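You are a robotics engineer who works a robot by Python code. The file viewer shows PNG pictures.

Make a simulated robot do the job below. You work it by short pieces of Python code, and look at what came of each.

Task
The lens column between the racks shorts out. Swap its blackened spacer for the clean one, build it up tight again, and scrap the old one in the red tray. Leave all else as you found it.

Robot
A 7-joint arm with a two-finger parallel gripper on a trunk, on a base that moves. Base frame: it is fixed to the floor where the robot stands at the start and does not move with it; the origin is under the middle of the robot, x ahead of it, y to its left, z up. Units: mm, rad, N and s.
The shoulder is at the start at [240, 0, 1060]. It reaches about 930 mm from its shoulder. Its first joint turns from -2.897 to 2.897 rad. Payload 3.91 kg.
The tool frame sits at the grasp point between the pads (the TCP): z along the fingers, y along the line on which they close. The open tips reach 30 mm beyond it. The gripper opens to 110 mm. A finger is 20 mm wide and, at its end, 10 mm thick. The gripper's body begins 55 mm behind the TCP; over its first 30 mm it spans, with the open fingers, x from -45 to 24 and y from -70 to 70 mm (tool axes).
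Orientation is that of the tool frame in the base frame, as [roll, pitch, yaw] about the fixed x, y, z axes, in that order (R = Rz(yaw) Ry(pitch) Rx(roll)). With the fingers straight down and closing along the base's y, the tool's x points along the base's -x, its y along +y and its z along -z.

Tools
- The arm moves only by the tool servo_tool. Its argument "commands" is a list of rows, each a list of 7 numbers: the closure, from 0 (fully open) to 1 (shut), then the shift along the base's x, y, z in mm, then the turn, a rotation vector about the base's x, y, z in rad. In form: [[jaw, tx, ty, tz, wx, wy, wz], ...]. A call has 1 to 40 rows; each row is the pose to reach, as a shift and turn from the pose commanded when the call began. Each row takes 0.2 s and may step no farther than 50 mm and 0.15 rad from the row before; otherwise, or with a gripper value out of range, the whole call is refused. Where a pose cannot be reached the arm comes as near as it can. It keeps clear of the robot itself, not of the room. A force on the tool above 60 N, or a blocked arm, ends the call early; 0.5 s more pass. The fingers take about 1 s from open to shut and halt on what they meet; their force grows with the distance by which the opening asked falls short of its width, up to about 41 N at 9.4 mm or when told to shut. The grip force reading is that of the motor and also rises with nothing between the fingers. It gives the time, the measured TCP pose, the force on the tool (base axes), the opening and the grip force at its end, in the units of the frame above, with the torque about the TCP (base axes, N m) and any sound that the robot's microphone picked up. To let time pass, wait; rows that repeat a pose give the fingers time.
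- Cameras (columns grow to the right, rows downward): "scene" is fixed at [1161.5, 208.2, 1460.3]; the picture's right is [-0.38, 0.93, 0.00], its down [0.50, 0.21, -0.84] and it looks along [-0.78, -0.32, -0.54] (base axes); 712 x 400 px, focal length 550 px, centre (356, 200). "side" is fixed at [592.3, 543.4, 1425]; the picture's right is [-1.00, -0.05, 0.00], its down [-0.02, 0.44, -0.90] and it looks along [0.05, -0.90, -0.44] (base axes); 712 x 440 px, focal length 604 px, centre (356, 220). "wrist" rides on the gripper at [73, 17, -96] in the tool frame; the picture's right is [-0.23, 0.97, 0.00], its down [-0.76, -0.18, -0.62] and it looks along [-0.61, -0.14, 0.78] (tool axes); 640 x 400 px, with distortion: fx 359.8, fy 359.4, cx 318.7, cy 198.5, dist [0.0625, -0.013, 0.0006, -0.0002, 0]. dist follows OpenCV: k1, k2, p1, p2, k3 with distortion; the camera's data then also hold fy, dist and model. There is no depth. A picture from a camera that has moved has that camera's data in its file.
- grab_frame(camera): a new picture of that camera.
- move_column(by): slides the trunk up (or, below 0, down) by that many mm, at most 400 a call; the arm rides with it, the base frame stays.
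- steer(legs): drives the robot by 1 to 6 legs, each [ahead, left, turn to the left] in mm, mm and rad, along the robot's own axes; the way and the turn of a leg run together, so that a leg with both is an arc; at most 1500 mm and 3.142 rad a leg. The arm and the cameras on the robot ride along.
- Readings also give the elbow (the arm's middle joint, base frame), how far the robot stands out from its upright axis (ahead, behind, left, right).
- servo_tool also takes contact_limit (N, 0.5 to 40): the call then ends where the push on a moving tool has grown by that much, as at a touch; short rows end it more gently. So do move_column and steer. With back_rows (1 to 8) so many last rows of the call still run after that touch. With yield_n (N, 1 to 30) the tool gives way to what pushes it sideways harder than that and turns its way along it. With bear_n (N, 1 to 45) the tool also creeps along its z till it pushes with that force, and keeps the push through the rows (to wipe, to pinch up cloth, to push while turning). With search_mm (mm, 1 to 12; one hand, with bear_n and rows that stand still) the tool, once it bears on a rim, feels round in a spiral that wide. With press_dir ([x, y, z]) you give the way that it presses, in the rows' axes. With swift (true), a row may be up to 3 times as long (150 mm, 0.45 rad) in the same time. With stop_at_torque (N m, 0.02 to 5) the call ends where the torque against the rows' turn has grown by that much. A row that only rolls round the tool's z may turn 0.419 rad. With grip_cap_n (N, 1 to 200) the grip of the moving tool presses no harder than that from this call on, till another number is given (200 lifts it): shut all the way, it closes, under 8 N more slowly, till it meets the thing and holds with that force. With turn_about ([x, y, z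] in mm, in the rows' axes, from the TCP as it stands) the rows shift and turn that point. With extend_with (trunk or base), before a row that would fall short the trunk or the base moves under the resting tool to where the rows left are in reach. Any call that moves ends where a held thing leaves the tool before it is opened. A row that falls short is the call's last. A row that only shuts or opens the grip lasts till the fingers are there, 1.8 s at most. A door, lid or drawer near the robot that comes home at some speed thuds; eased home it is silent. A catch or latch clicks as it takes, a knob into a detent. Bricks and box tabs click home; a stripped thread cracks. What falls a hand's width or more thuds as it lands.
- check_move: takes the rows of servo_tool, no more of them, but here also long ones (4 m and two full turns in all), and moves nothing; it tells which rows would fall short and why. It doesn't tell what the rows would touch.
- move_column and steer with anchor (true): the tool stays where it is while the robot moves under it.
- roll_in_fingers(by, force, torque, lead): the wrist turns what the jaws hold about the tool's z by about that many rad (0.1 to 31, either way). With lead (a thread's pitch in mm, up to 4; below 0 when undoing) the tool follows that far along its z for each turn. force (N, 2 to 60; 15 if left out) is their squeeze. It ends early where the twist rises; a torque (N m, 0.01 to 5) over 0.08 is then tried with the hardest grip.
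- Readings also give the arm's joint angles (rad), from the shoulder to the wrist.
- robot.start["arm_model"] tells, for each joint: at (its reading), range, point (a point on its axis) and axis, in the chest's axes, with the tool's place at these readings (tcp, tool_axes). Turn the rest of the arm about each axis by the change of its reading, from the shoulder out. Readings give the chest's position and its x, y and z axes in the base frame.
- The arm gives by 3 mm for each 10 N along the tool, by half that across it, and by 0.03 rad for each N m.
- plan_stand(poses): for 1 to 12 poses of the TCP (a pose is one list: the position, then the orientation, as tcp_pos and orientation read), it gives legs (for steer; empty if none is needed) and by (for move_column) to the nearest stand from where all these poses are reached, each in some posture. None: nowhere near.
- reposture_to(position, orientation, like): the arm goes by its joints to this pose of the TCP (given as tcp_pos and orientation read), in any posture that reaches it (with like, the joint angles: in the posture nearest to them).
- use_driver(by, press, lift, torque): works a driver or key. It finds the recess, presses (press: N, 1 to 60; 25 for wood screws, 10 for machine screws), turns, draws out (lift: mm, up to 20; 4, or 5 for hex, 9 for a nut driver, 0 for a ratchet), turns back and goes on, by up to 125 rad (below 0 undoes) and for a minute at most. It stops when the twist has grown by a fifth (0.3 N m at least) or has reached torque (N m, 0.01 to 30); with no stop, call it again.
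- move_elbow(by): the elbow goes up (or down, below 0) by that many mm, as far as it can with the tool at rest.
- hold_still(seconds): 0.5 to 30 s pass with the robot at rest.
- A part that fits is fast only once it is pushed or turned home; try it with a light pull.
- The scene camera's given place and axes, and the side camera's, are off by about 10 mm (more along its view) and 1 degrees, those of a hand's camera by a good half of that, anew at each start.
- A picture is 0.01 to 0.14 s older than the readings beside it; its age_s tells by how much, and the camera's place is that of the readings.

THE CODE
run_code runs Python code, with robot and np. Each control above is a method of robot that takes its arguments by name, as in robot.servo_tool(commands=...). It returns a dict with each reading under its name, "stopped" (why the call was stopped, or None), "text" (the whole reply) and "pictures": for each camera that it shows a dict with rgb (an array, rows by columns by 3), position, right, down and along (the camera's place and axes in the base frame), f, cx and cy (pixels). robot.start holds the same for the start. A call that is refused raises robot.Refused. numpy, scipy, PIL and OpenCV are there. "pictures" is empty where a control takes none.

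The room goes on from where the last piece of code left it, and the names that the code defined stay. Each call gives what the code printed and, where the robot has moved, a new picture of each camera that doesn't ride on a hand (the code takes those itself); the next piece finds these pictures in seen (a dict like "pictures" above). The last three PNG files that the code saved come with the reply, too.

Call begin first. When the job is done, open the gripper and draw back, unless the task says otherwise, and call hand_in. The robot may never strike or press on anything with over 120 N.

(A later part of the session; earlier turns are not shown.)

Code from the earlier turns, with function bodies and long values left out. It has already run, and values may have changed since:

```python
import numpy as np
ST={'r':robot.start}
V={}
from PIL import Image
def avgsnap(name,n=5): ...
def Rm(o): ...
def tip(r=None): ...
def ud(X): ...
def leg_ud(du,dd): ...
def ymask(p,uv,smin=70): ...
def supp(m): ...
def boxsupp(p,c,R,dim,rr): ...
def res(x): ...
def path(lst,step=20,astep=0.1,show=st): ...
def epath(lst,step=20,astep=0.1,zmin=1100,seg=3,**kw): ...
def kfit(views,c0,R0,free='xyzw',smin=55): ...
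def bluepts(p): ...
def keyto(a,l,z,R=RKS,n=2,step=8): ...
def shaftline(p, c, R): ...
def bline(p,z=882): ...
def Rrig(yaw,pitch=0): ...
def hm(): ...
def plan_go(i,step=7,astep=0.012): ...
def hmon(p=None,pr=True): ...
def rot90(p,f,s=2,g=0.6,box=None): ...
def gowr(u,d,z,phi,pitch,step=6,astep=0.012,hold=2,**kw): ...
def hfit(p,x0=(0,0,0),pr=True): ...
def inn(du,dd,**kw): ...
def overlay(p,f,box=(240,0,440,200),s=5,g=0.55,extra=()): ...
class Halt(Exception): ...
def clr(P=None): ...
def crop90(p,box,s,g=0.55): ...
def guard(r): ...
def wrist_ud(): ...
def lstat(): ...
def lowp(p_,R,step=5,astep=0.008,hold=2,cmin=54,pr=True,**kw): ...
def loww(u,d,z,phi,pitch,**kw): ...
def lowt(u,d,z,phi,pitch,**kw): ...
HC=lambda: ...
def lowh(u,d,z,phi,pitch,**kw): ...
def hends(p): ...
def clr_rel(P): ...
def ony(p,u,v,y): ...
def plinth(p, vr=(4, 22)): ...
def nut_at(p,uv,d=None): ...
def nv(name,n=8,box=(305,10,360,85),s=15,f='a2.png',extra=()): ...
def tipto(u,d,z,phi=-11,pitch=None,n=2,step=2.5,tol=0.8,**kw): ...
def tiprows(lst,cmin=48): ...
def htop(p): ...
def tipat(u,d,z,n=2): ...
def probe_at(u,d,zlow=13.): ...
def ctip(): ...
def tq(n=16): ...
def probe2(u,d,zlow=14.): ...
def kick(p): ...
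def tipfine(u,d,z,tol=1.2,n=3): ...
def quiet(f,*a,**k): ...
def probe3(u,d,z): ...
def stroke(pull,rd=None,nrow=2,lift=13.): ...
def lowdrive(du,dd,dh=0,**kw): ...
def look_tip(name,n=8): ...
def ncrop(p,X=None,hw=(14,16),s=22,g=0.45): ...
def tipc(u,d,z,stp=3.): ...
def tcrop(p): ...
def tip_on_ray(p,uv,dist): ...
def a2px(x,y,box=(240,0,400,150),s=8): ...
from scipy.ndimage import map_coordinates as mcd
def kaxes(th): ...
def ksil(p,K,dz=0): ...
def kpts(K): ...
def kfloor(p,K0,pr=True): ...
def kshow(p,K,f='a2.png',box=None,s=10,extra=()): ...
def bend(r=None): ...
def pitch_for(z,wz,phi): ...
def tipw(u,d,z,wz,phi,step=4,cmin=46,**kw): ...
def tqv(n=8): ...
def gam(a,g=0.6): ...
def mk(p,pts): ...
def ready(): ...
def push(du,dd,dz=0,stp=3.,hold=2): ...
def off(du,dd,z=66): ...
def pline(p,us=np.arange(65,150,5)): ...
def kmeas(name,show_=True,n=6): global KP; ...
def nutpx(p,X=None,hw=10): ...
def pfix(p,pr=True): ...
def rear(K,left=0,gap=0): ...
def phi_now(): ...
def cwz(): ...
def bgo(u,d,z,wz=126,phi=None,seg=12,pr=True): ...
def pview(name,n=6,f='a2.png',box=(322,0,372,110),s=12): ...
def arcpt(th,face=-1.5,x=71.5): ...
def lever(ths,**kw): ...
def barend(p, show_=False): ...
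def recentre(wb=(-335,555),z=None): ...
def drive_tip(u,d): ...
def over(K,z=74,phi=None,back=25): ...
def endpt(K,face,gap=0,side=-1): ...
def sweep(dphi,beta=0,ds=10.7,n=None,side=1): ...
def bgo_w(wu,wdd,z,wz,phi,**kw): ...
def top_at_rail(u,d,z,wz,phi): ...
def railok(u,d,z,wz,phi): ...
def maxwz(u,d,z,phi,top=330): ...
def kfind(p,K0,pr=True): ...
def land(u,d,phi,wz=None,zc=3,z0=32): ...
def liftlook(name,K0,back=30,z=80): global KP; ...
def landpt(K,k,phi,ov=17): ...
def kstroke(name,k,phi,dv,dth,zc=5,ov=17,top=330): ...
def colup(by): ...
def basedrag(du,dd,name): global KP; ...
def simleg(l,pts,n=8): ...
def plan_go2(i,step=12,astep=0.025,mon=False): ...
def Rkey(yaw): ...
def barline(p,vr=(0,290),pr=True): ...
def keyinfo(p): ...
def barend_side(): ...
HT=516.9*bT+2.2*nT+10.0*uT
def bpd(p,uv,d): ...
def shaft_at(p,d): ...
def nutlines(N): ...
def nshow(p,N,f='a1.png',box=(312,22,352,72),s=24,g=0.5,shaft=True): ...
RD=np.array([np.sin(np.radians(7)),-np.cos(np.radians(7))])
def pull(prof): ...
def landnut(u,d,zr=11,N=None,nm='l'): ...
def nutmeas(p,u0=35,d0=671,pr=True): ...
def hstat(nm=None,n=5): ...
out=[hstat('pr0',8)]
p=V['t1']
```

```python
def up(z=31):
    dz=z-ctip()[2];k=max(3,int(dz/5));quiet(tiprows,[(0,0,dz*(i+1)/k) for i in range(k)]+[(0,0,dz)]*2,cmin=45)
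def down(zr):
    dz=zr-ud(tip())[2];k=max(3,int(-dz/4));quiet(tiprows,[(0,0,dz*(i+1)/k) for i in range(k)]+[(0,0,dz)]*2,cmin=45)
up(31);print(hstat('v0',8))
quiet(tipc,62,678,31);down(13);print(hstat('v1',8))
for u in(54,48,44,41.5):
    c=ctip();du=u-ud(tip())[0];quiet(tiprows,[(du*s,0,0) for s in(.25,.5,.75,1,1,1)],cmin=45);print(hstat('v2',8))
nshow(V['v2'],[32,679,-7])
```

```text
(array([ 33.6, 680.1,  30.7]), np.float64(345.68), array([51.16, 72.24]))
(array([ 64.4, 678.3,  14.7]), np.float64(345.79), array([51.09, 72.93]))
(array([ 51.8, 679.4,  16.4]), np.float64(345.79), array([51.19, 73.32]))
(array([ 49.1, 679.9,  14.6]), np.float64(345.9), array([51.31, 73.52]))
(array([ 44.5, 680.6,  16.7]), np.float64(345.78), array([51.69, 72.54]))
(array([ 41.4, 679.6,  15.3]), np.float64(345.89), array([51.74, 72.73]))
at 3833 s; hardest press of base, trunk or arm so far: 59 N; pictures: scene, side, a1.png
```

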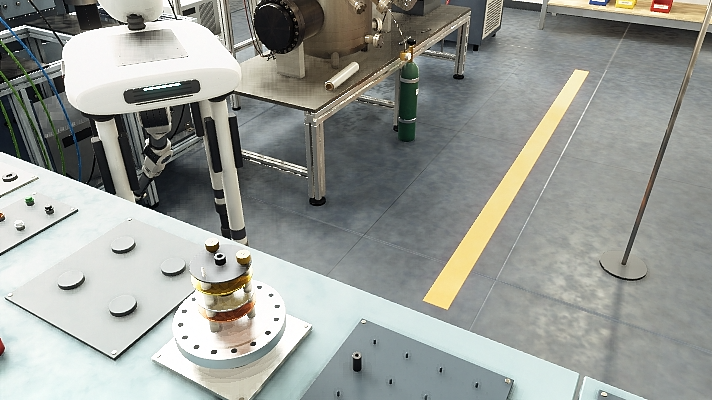

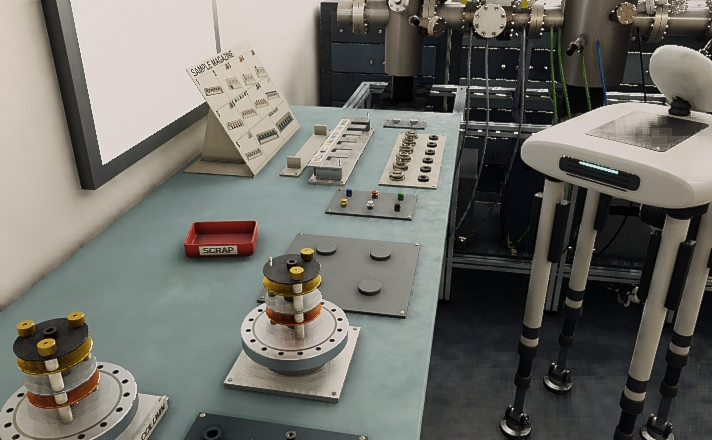

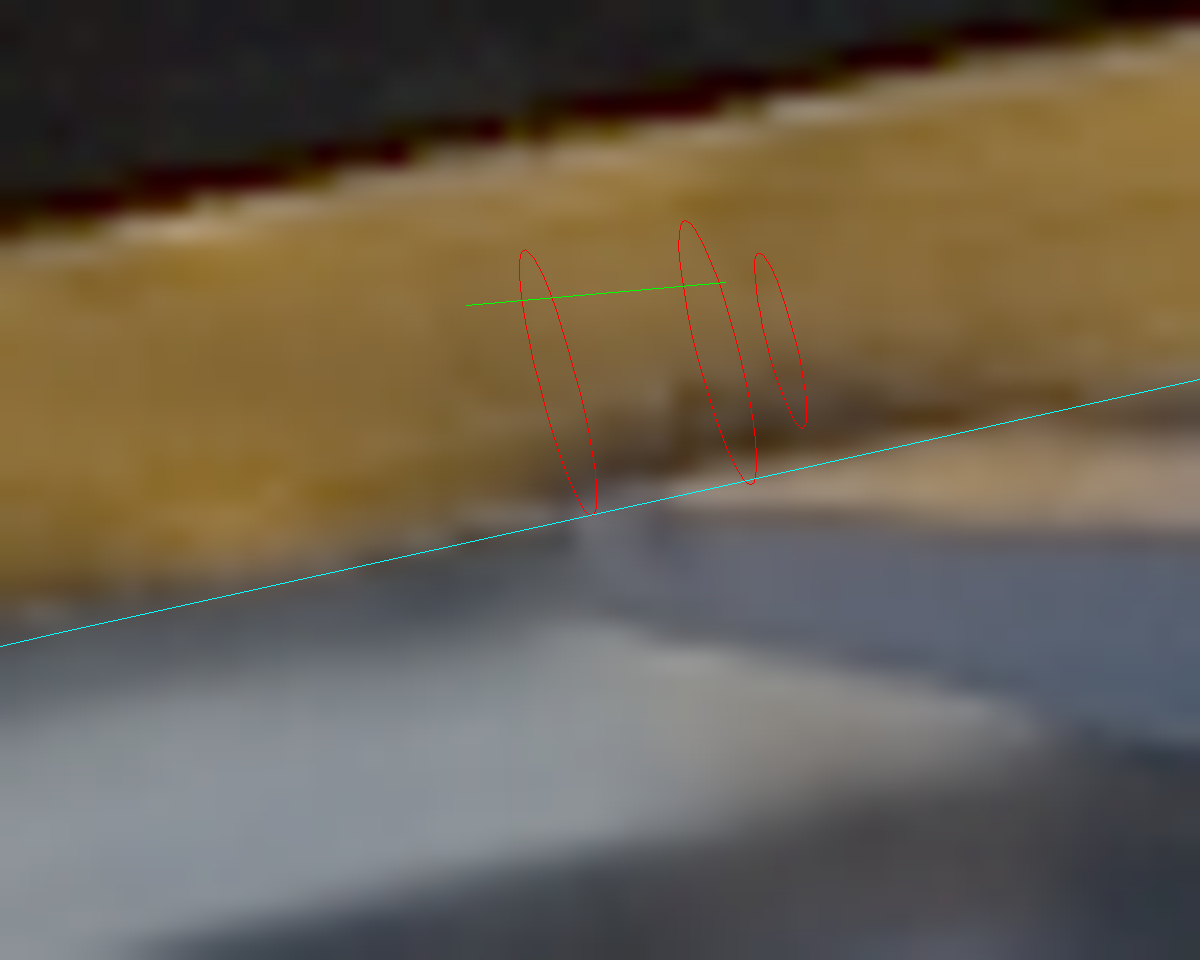

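```python
def nutleft(p,rows=(323,324,325,326),vr=(34,52)):
    g=p['rgb'].astype(float)[...,:2].mean(2);out=[]
    for u in rows:
        vs=np.arange(vr[0],vr[1],0.1);pr_=mcd(g,[vs,np.full(len(vs),float(u))],order=1);hi=np.percentile(pr_,88);lo=np.percentile(pr_,15);k=np.nonzero(pr_>(hi+lo)/2)[0]
        out.append(vs[k[0]]+0.276*(u-338))
    return np.round(out,2)
up(33);print(hstat('w0',8),nutleft(V['w0']));nshow(V['w0'],[32,679,-7],'a2.png')
for k in('n5','n6','n10a','n13a','n14a','u0'): print(k,nutleft(V[k]),ud(V[k]['tcp']+Rm(V[k]['ori']).apply(HT)).round(1))
```

```text
(array([ 42. , 679.3,  29.1]), np.float64(345.86), array([51.84, 72.83])) [43.96 44.44 44.11 42.99]
n5 [37.96 38.14 37.91 37.99] [ 33.4 671.5  33.1]
n6 [39.46 39.44 39.31 39.39] [ 33.7 679.7  29.1]
n10a [36.76 37.44 37.71 37.49] [ 31.2 678.   32. ]
n13a [39.56 39.54 39.61 39.49] [ 31.4 679.8  30.1]
n14a [38.16 38.34 38.41 38.39] [ 30.9 685.   30.2]
u0 [39.16 39.44 39.21 39.19] [ 33.5 680.   31.9]
at 3834 s; hardest press of base, trunk or arm so far: 59 N; pictures: scene, side, a2.png
```

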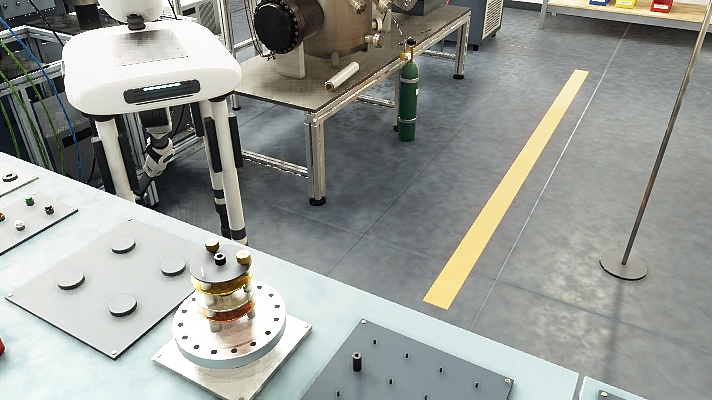

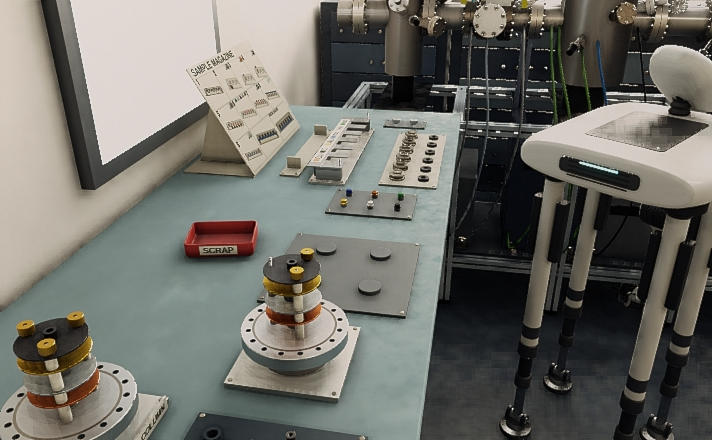

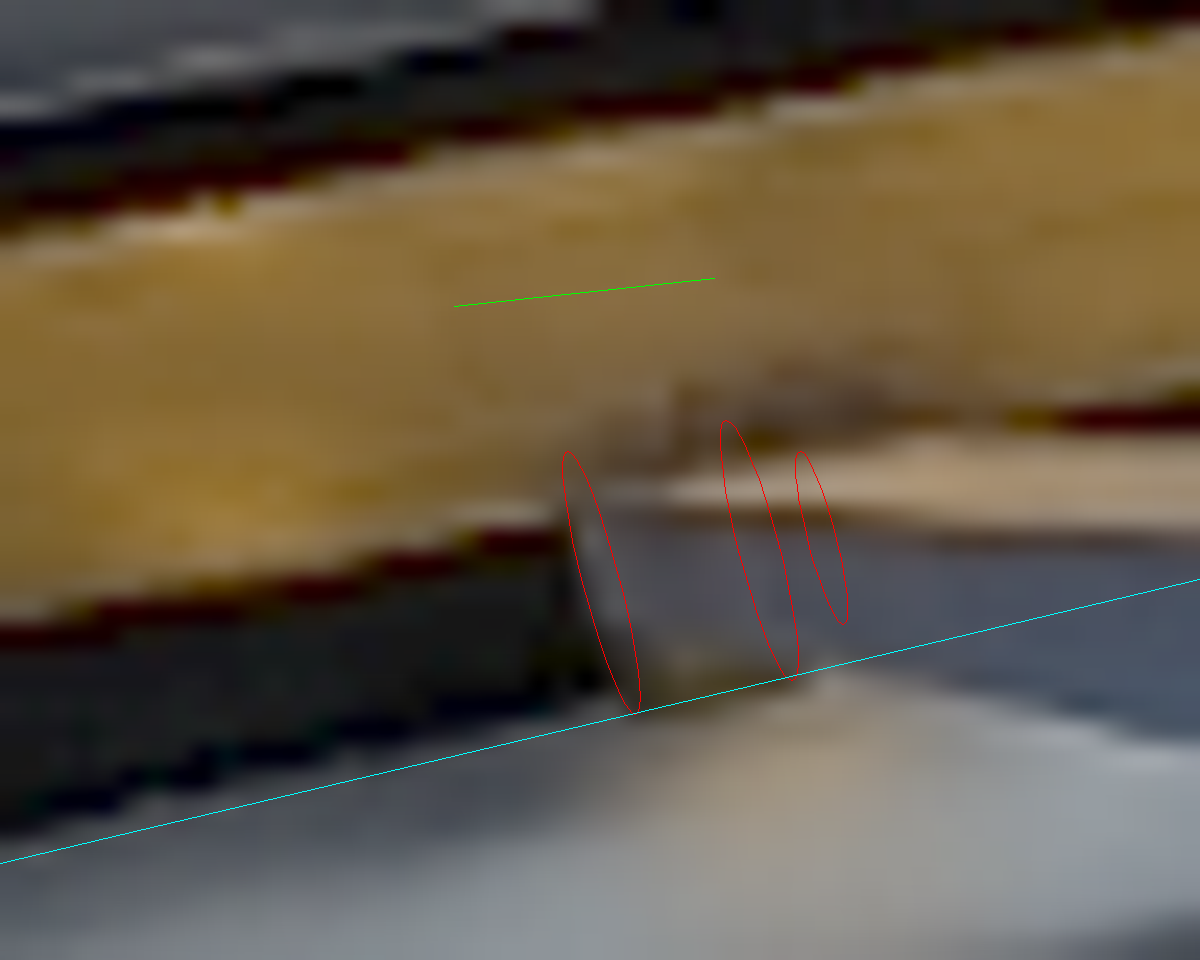

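```python
LT=39.3
def lineup(lt=None,n=4,tol=0.45,rows=(323,324,325,326)):
    lt=LT if lt is None else lt
    for i in range(n):
        p=avgsnap('lu',5);l=np.median(nutleft(p,rows));print('  edge %.2f'%l,ud(tip()).round(1))
        if abs(l-lt)<tol: break
        du=-(l-lt)/0.63;quiet(tiprows,[(du*s,0,0) for s in(.33,.66,1,1,1)],cmin=45)
    return l
quiet(tiprows,[(-7.5*s,0,2*s) for s in(.25,.5,.75,1,1,1)],cmin=45);lineup()
for zr in(12,6,1):
    down(zr);print(hstat('w1',8))
nshow(V['w1'],[32,679,-7],box=(326,22,366,72),g=0.45);overlay(V['w1'],'a2.png',(336,28,362,62),s=32,g=0.4)
```

```text
edge 40.12 [ 34.4 679.7  32.8]
  edge 38.69 [ 31.  679.1  33.6]
  edge 39.48 [ 32.5 679.3  33.2]
(array([ 33.7, 680.1,  13.2]), np.float64(346.42), array([51.72, 73.22]))
(array([ 35.5, 679.2,   7.8]), np.float64(346.6), array([51.61, 72.24]))
(array([ 33.5, 678.9,  -0.6]), np.float64(347.03), array([51.28, 72.14]))
at 3841 s; hardest press of base, trunk or arm so far: 59 N; pictures: scene, side, a1.png, a2.png
```

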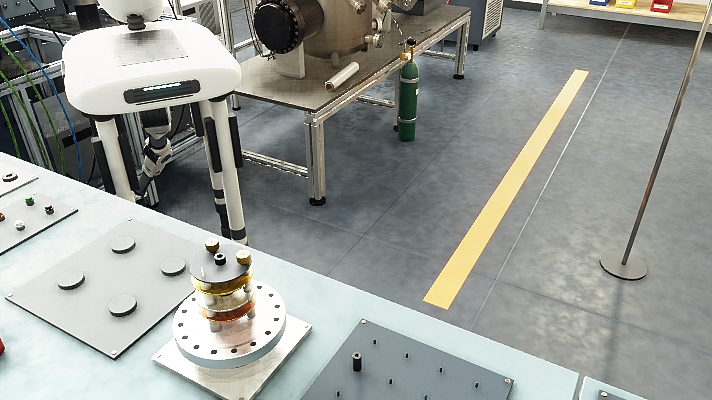

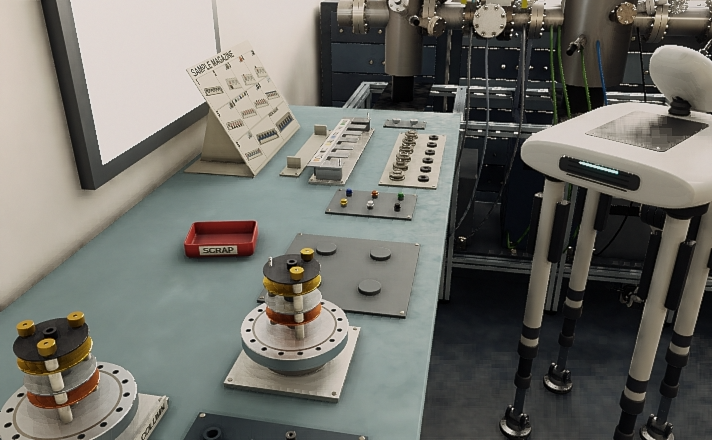

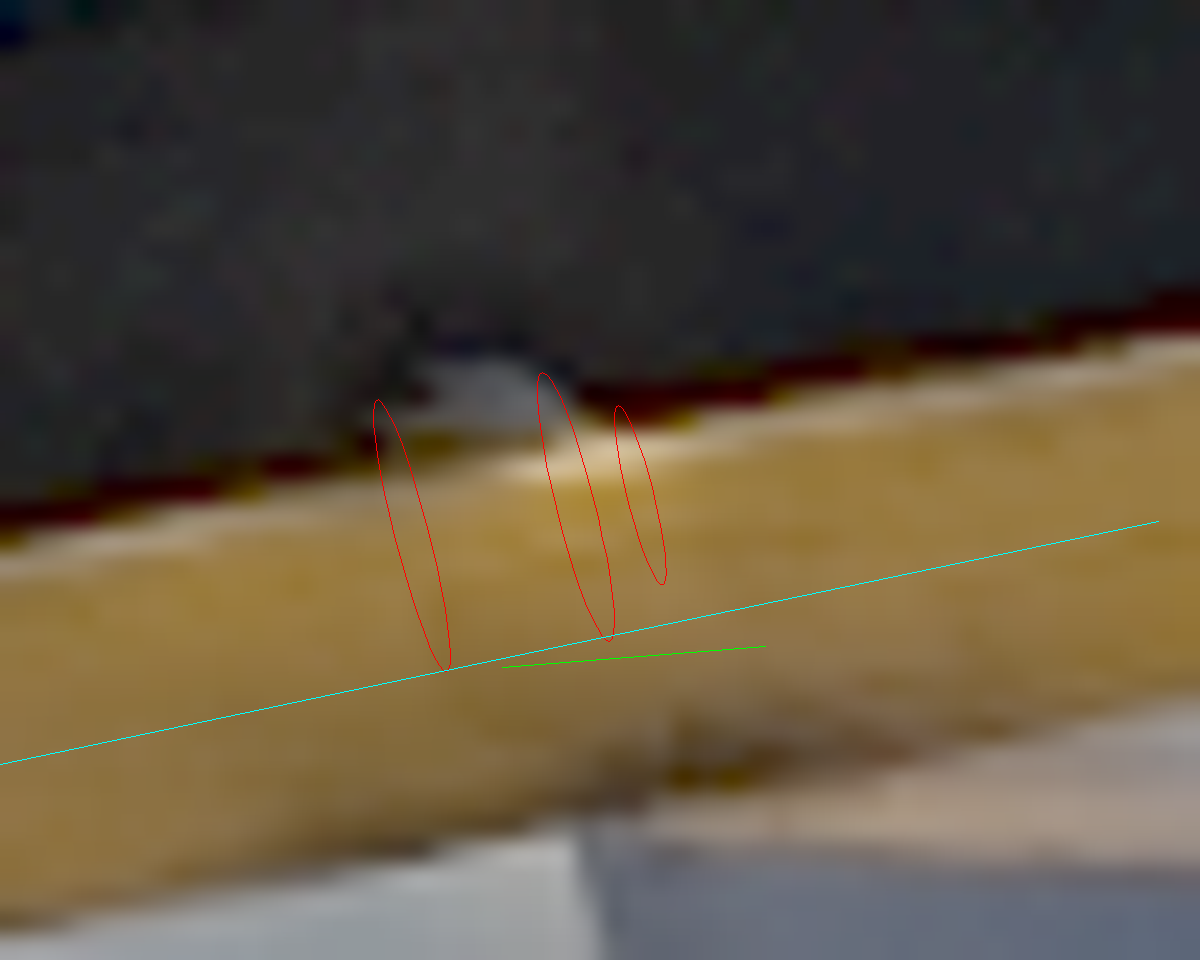

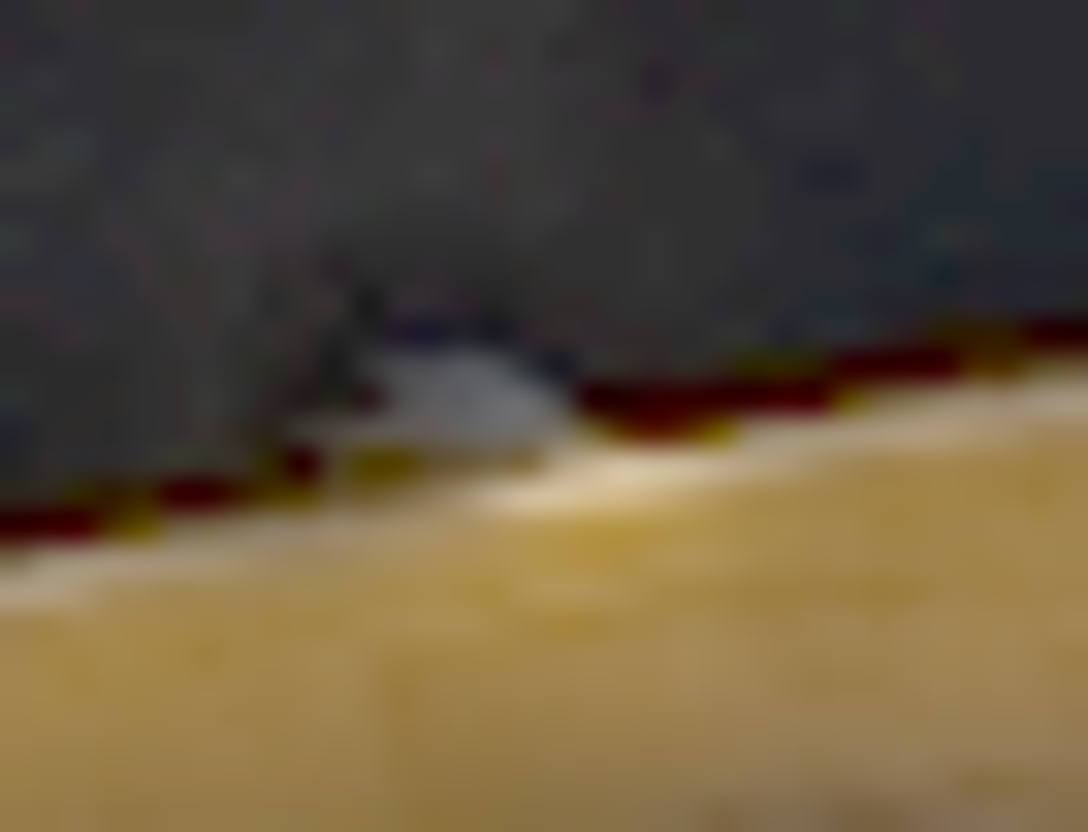

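```python
up(32);quiet(tiprows,[(-1.3*s,8*s,0) for s in(.25,.5,.75,1,1,1)],cmin=45);lstat();print(hstat('x0',8));lineup(39.85)
for zr in(12,6,1):
    down(zr);print(hstat('x1',8))
lstat();print([l for l in ST['r']['text'].split('\n') if 'press' in l or 'leant' in l])
nshow(V['x1'],[31,684,-7],box=(326,22,366,72),g=0.45);overlay(V['x1'],'a2.png',(336,28,362,62),s=32,g=0.4)
```

```text
q [ 0.11  0.78 -2.15  0.63 -1.48 -0.8  -1.7 ] h 687.1 clr 51 base [ 378. -625.] el [  94. -236.  417.] wr [106.9 -23.4 123.2] phi -9.23 pitch -8.25 tip [ 32.8 686.2  30.2]
(array([ 32.8, 686.2,  30.2]), np.float64(345.94), array([52.29, 73.03]))
  edge 40.19 [ 32.8 686.2  30.2]
(array([ 32.9, 688.3,  11.1]), np.float64(346.3), array([52.46, 73.81]))
(array([ 33.4, 688.4,   7.5]), np.float64(346.63), array([52.55, 73.52]))
(array([ 32.2, 688.4,   0.6]), np.float64(347.07), array([52.67, 73.32]))
q [ 0.07  0.78 -2.14  0.58 -1.48 -0.76 -1.68] h 687.1 clr 50 base [ 378. -625.] el [ 104. -230.  417.] wr [107.7 -16.5 123.2] phi -9.42 pitch -10.60 tip [ 32.2 688.4   0.6]
['hardest press of base, trunk or arm so far: 59 N']
at 3848 s; hardest press of base, trunk or arm so far: 59 N; pictures: scene, side, a1.png, a2.png
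```

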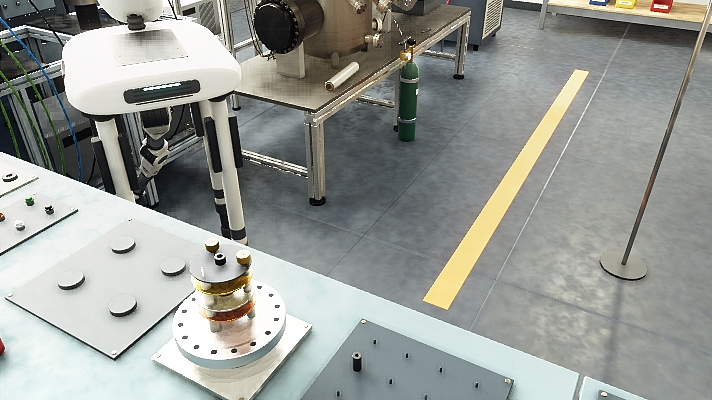

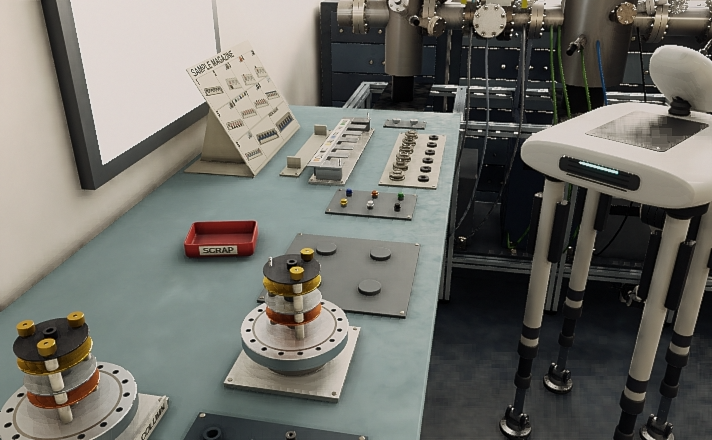

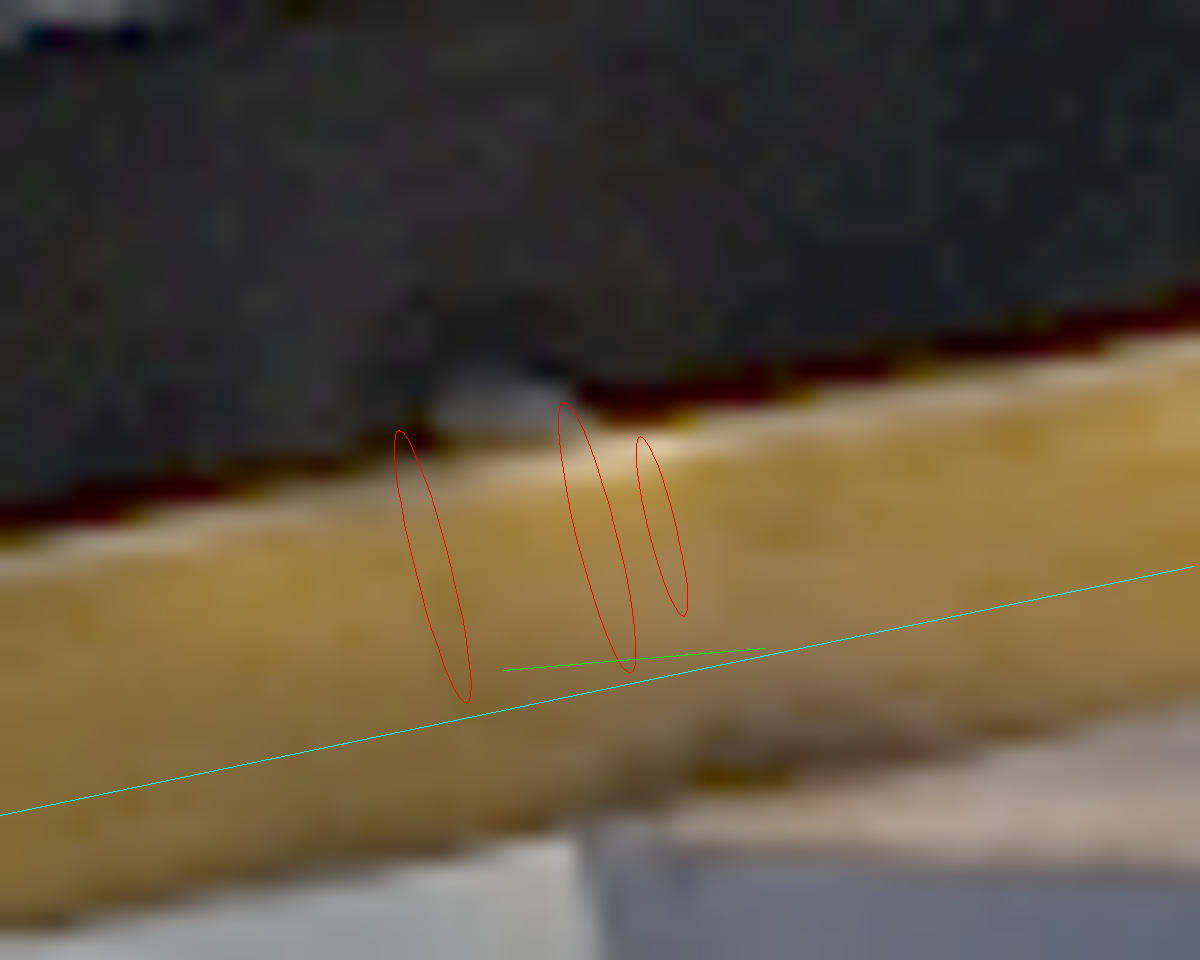

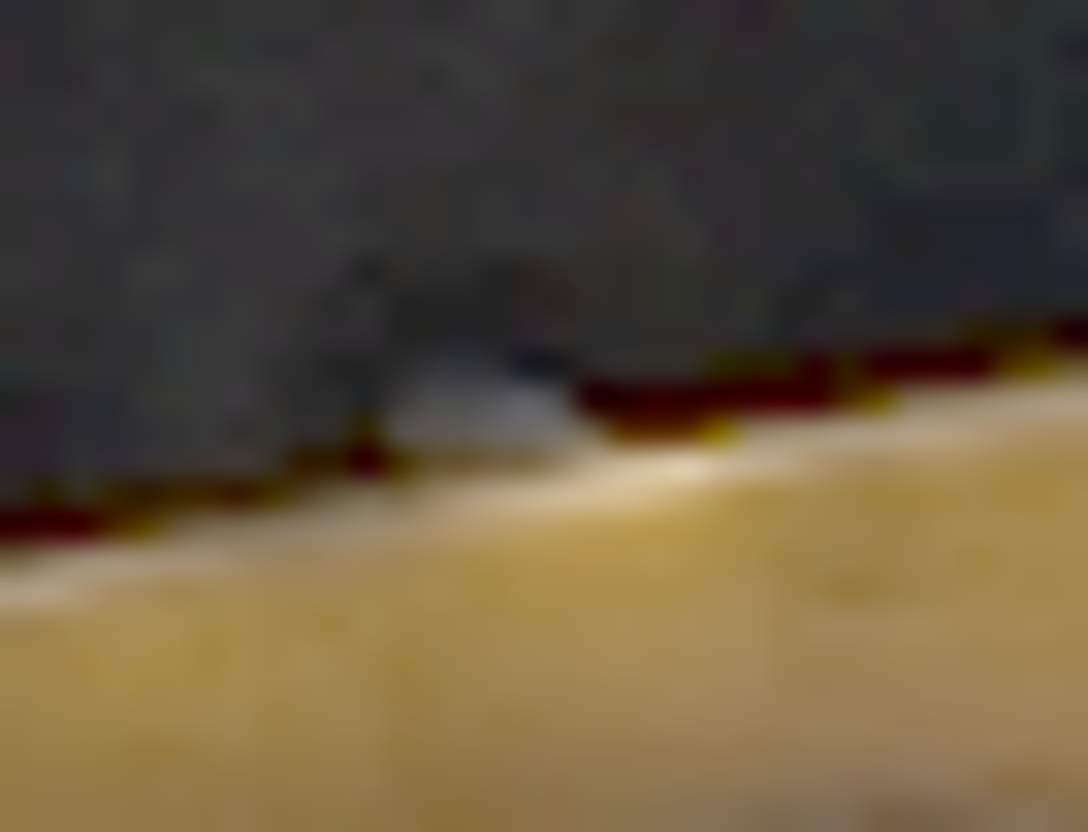

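```python
RD=np.array([np.sin(np.radians(8)),-np.cos(np.radians(8))]);ims=[];out=[]
for i,a in enumerate([3,4,4,4,4]):
    quiet(tiprows,[(*(RD*a*s),(1.5 if i==0 else 0)*s) for s in(.33,.66,1,1,1)],cmin=45);out.append(hstat('y%d'%i,8));ims.append(crop90(V['y%d'%i],(340,32,358,52),16,g=0.4));print(out[-1])
Image.fromarray(np.concatenate(ims,1)).save('a2.png')
quiet(tiprows,[(*(RD*a),z) for a,z in[(0.5,4),(1,9),(2,15),(3,21),(4,27),(4,31),(4,31),(4,31)]],cmin=45);print(hstat('y9',8),nutleft(V['y9']));nshow(V['y9'],[33,673,-7])
```

```text
(array([ 31.5, 684.6,   2.1]), np.float64(346.87), array([52.49, 72.93]))
(array([ 34.7, 681.3,   1.3]), np.float64(347.07), array([52.62, 73.13]))
(array([ 34. , 676.3,   0.8]), np.float64(347.18), array([52.63, 73.42]))
(array([ 36.8, 671.1,   2.3]), np.float64(346.68), array([52.63, 72.93]))
(array([ 34.6, 668.1,   1.4]), np.float64(345.74), array([52.6 , 72.93]))
(array([ 37.5, 664.2,  28.9]), np.float64(345.7), array([52.65, 72.93])) [39.36 39.44 39.21 39.19]
at 3855 s; hardest press of base, trunk or arm so far: 59 N; pictures: scene, side, a2.png, a1.png
```

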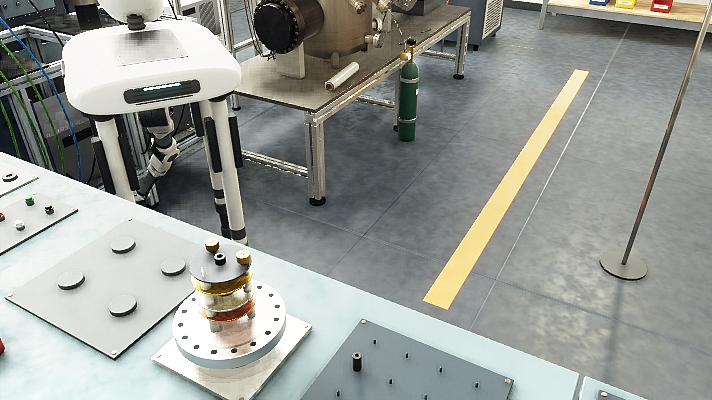

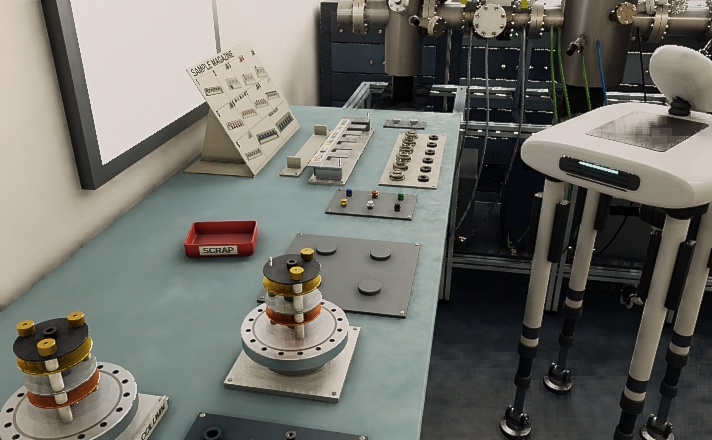

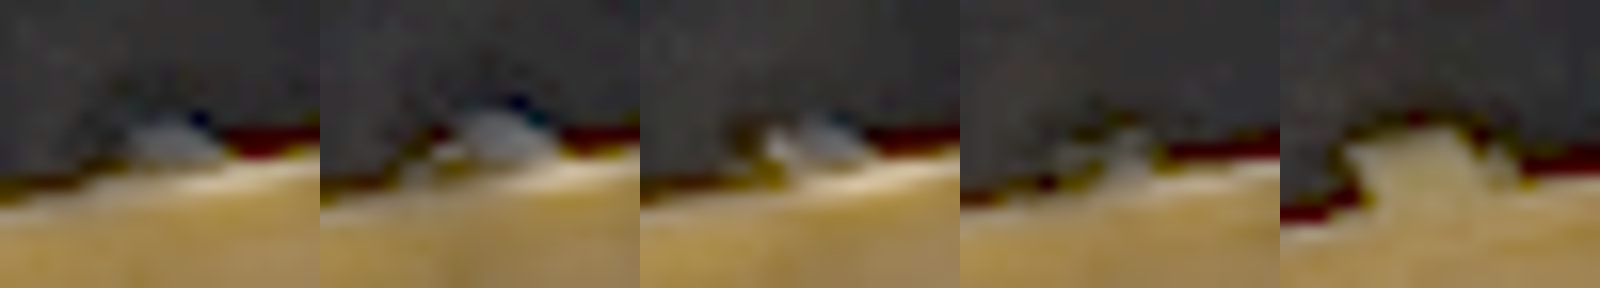

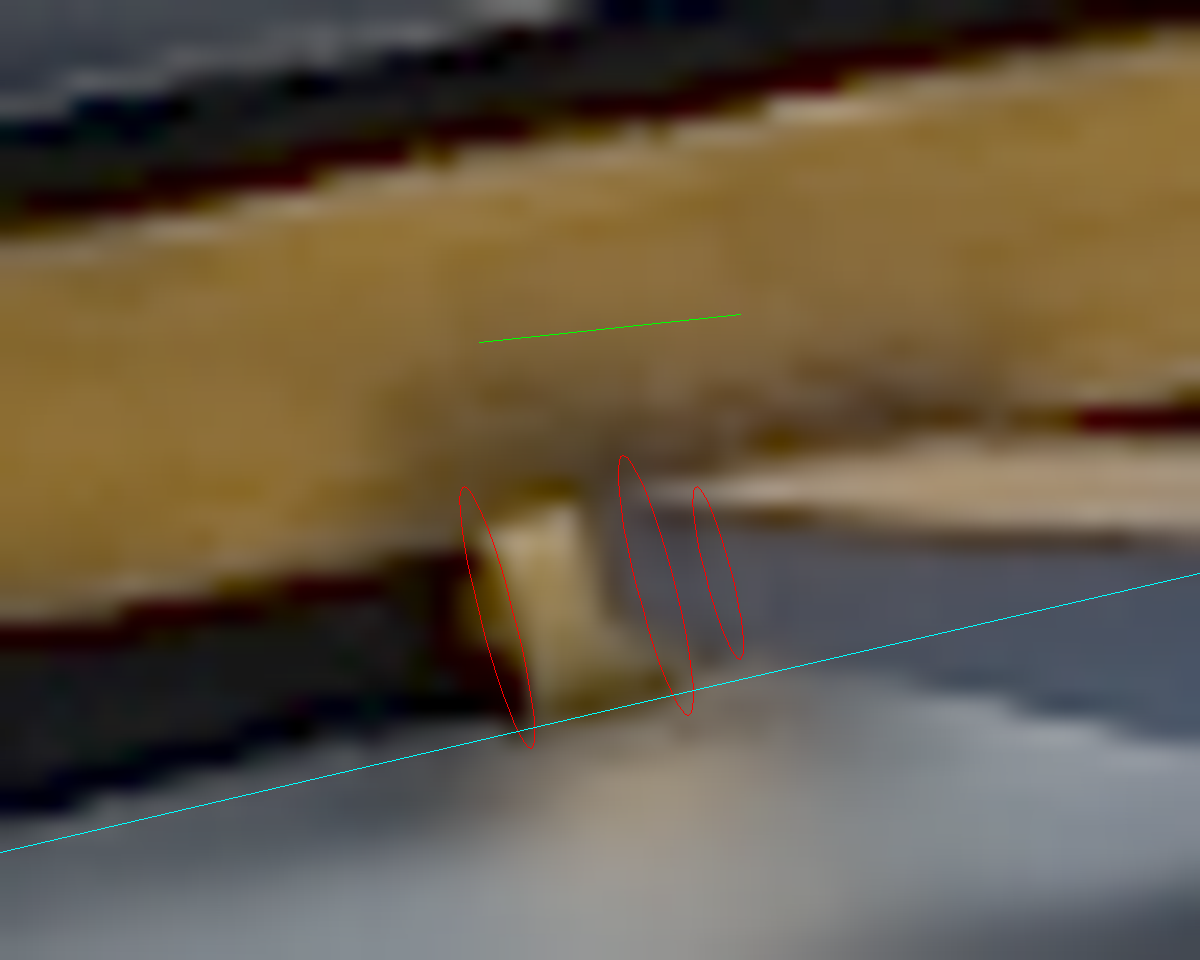

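```python
quiet(tipc,38,640,34);quiet(tipc,40,625,48);lstat();print(hstat())
for k,v in V.items():
    if isinstance(v,dict) and 'position' in v and v['position'][2]>700:
        o=np.array(v['position']);a=np.array(v['along']);g=o+a*(860-o[2])/a[2] if a[2]<-0.1 else None
        if g is None or not(550<g[0]<1000 and -420<g[1]<150): print(k,o.round(0).astype(int).tolist(),None if g is None else g[:2].round(0).astype(int).tolist(),end=' | ')
```

```text
q [ 0.41  0.78 -2.27  0.97 -1.49 -0.85 -1.93] h 687.1 clr 47 base [ 378. -625.] el [  43. -289.  416.] wr [116.9 -86.4 123.9] phi -9.36 pitch -7.04 tip [ 40.9 624.7  45.8]
(array([ 40.9, 624.7,  45.8]), np.float64(345.51), array([52.56, 72.93]))
w6 [777, 104, 1079] [669, -614] | d7 [599, -188, 1218] [749, -430] | d8 [717, -188, 1187] [657, -441] | f14 [681, 112, 1011] [1170, -92] | f30 [1003, 129, 1250] [1048, 191] | r5 [781, -109, 1263] [522, -303] | r6 [795, -145, 1262] [476, -182] | r7 [788, -182, 1263] [492, -55] | g8 [743, 256, 1011] [777, 169] | g9 [747, 246, 1005] [776, 174] | g10 [747, 248, 1003] [776, 176] | g11 [746, 276, 1025] [779, 193] | h1 [315, -229, 894] [506, -371] | f5 [874, 243, 1296] [535, 318] | f6 [728, 277, 1294] [1069, 200] | f8 [827, -133, 1316] [1182, -212] | f10 [497, 222, 1245] [428, -78] | f11 [573, 134, 1245] [270, 203] | f12 [498, 74, 1245] [453, 382] | f13 [506, 132, 1248] [441, 189] | f16 [898, 312, 1031] [1008, -226] | f17 [846, 198, 1240] [864, 762] | f20 [842, -349, 1066] [1007, 19] | f21 [343, 286, 915] [387, 281] | f22 [367, 352, 905] [405, 306] | f23 [331, 283, 904] [390, 279] | f24 [359, 211, 904] [401, 252] | f25 [411, 188, 1000] [433, 504] | f26 [468, 244, 1131] [84, 717] | f27 [508, 315, 1130] [-98, 387] | f28 [488, 392, 1132] [-11, 31] | f31 [780, 366, 1218] [707, 400] | f29 [984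, 320, 1200] [979, 371] | f32 [1010, 76, 1238] [1176, 152] | f33 [282, -74, 1026] [1049, -256] | b0 [608, -1034, 1226] [891, -1099] | b1 [305, -240, 1070] [1566, -1190] | b2 [373, -239, 919] [689, -497] | b4 [317, -226, 894] [501, -376] | b5 [671, -842, 1108] [853, -918] | bm0 [846, -974, 1055] [789, -1120] | bm1 [845, -975, 1017] [799, -1091] | bm2 [845, -974, 1022] [798, -1094] | pd [569, -535, 1096] [748, -599] | pd2 [488, -396, 1105] [672, -461] | be0 [446, -329, 1127] [500, -377] | be1 [380, -412, 1117] [520, -387] | be2 [261, -301, 952] [405, -296] | be3 [314, -309, 941] [442, -305] | be4 [384, -319, 941] [511, -315] | bh [384, -318, 962] [542, -314] | bt [384, -318, 940] [510, -314] | bt2 [242, -297, 946] [378, -292] | v3 [-811, 104, 1256] [-2061, 1380] | v4 [-408, -1256, 1278] [-640, -1707] | now [-229, -822, 1114] [-226, -1113] | l0 [477, 354, 1292] [793, 734] | l1 [-71, 565, 1298] [-272, 1787] | l2 [-487, 422, 1298] [-1428, 1230] | l3 [-740, 1163, 1297] [-1962, 1008] | l4 [566, 1016, 1339] [769, 1062] | key0 [729, 581, 1274] [1001, 619] | key1 [796, 432, 1184] [996, 684] | key2 [779, 676, 1187] [1080, 544] | key3 [887, 410, 1115] [1115, 1219] | tray1 [484, 570, 1226] [768, 534] | key4 [890, 431, 1087] [1093, 1154] | key5 [892, 449, 1057] [1069, 1075] | key6 [892, 448, 1131] [1132, 1303] | key7 [650, 591, 1262] [781, 634] | g8a [302, -306, 1004] [490, -299] | g8b [317, -305, 954] [484, -302] | g8c [370, -313, 935] [503, -310] | g8d [370, -311, 935] [503, -310] | g8e [371, -312, 935] [503, -311] | g8f [365, -312, 928] [512, -311] | gr0 [297, -233, 922] [645, -499] | gr1 [317, -234, 894] [509, -372] | h5 [372, -239, 926] [729, -504] | rig_free [372, -239, 926] [729, -504] |
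at 3859 s; hardest press of base, trunk or arm so far: 59 N; pictures: scene, side
```

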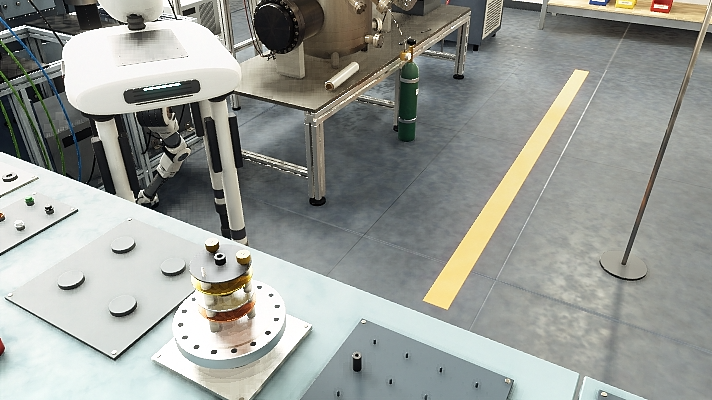

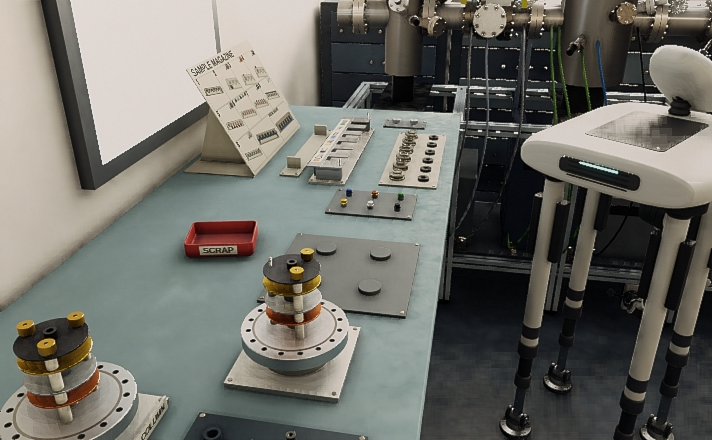

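```python
def mosaic(names,f,s=1.45):
    ims=[np.array(Image.fromarray(V[k]['rgb']).resize((int(640*s),int(400*s)),Image.LANCZOS)) for k in names];rows=[np.concatenate(ims[i:i+2],1) for i in range(0,len(ims),2)];Image.fromarray(np.concatenate(rows,0)).save(f)
mosaic(['b0','b5','bm0','pd'],'a1.png');mosaic(['l0','l4','key0','tray1'],'a2.png');mosaic(['l1','l2','l3','v3'],'a3.png')
```

```text
at 3859 s; hardest press of base, trunk or arm so far: 59 N; pictures: a1.png, a2.png, a3.png
```

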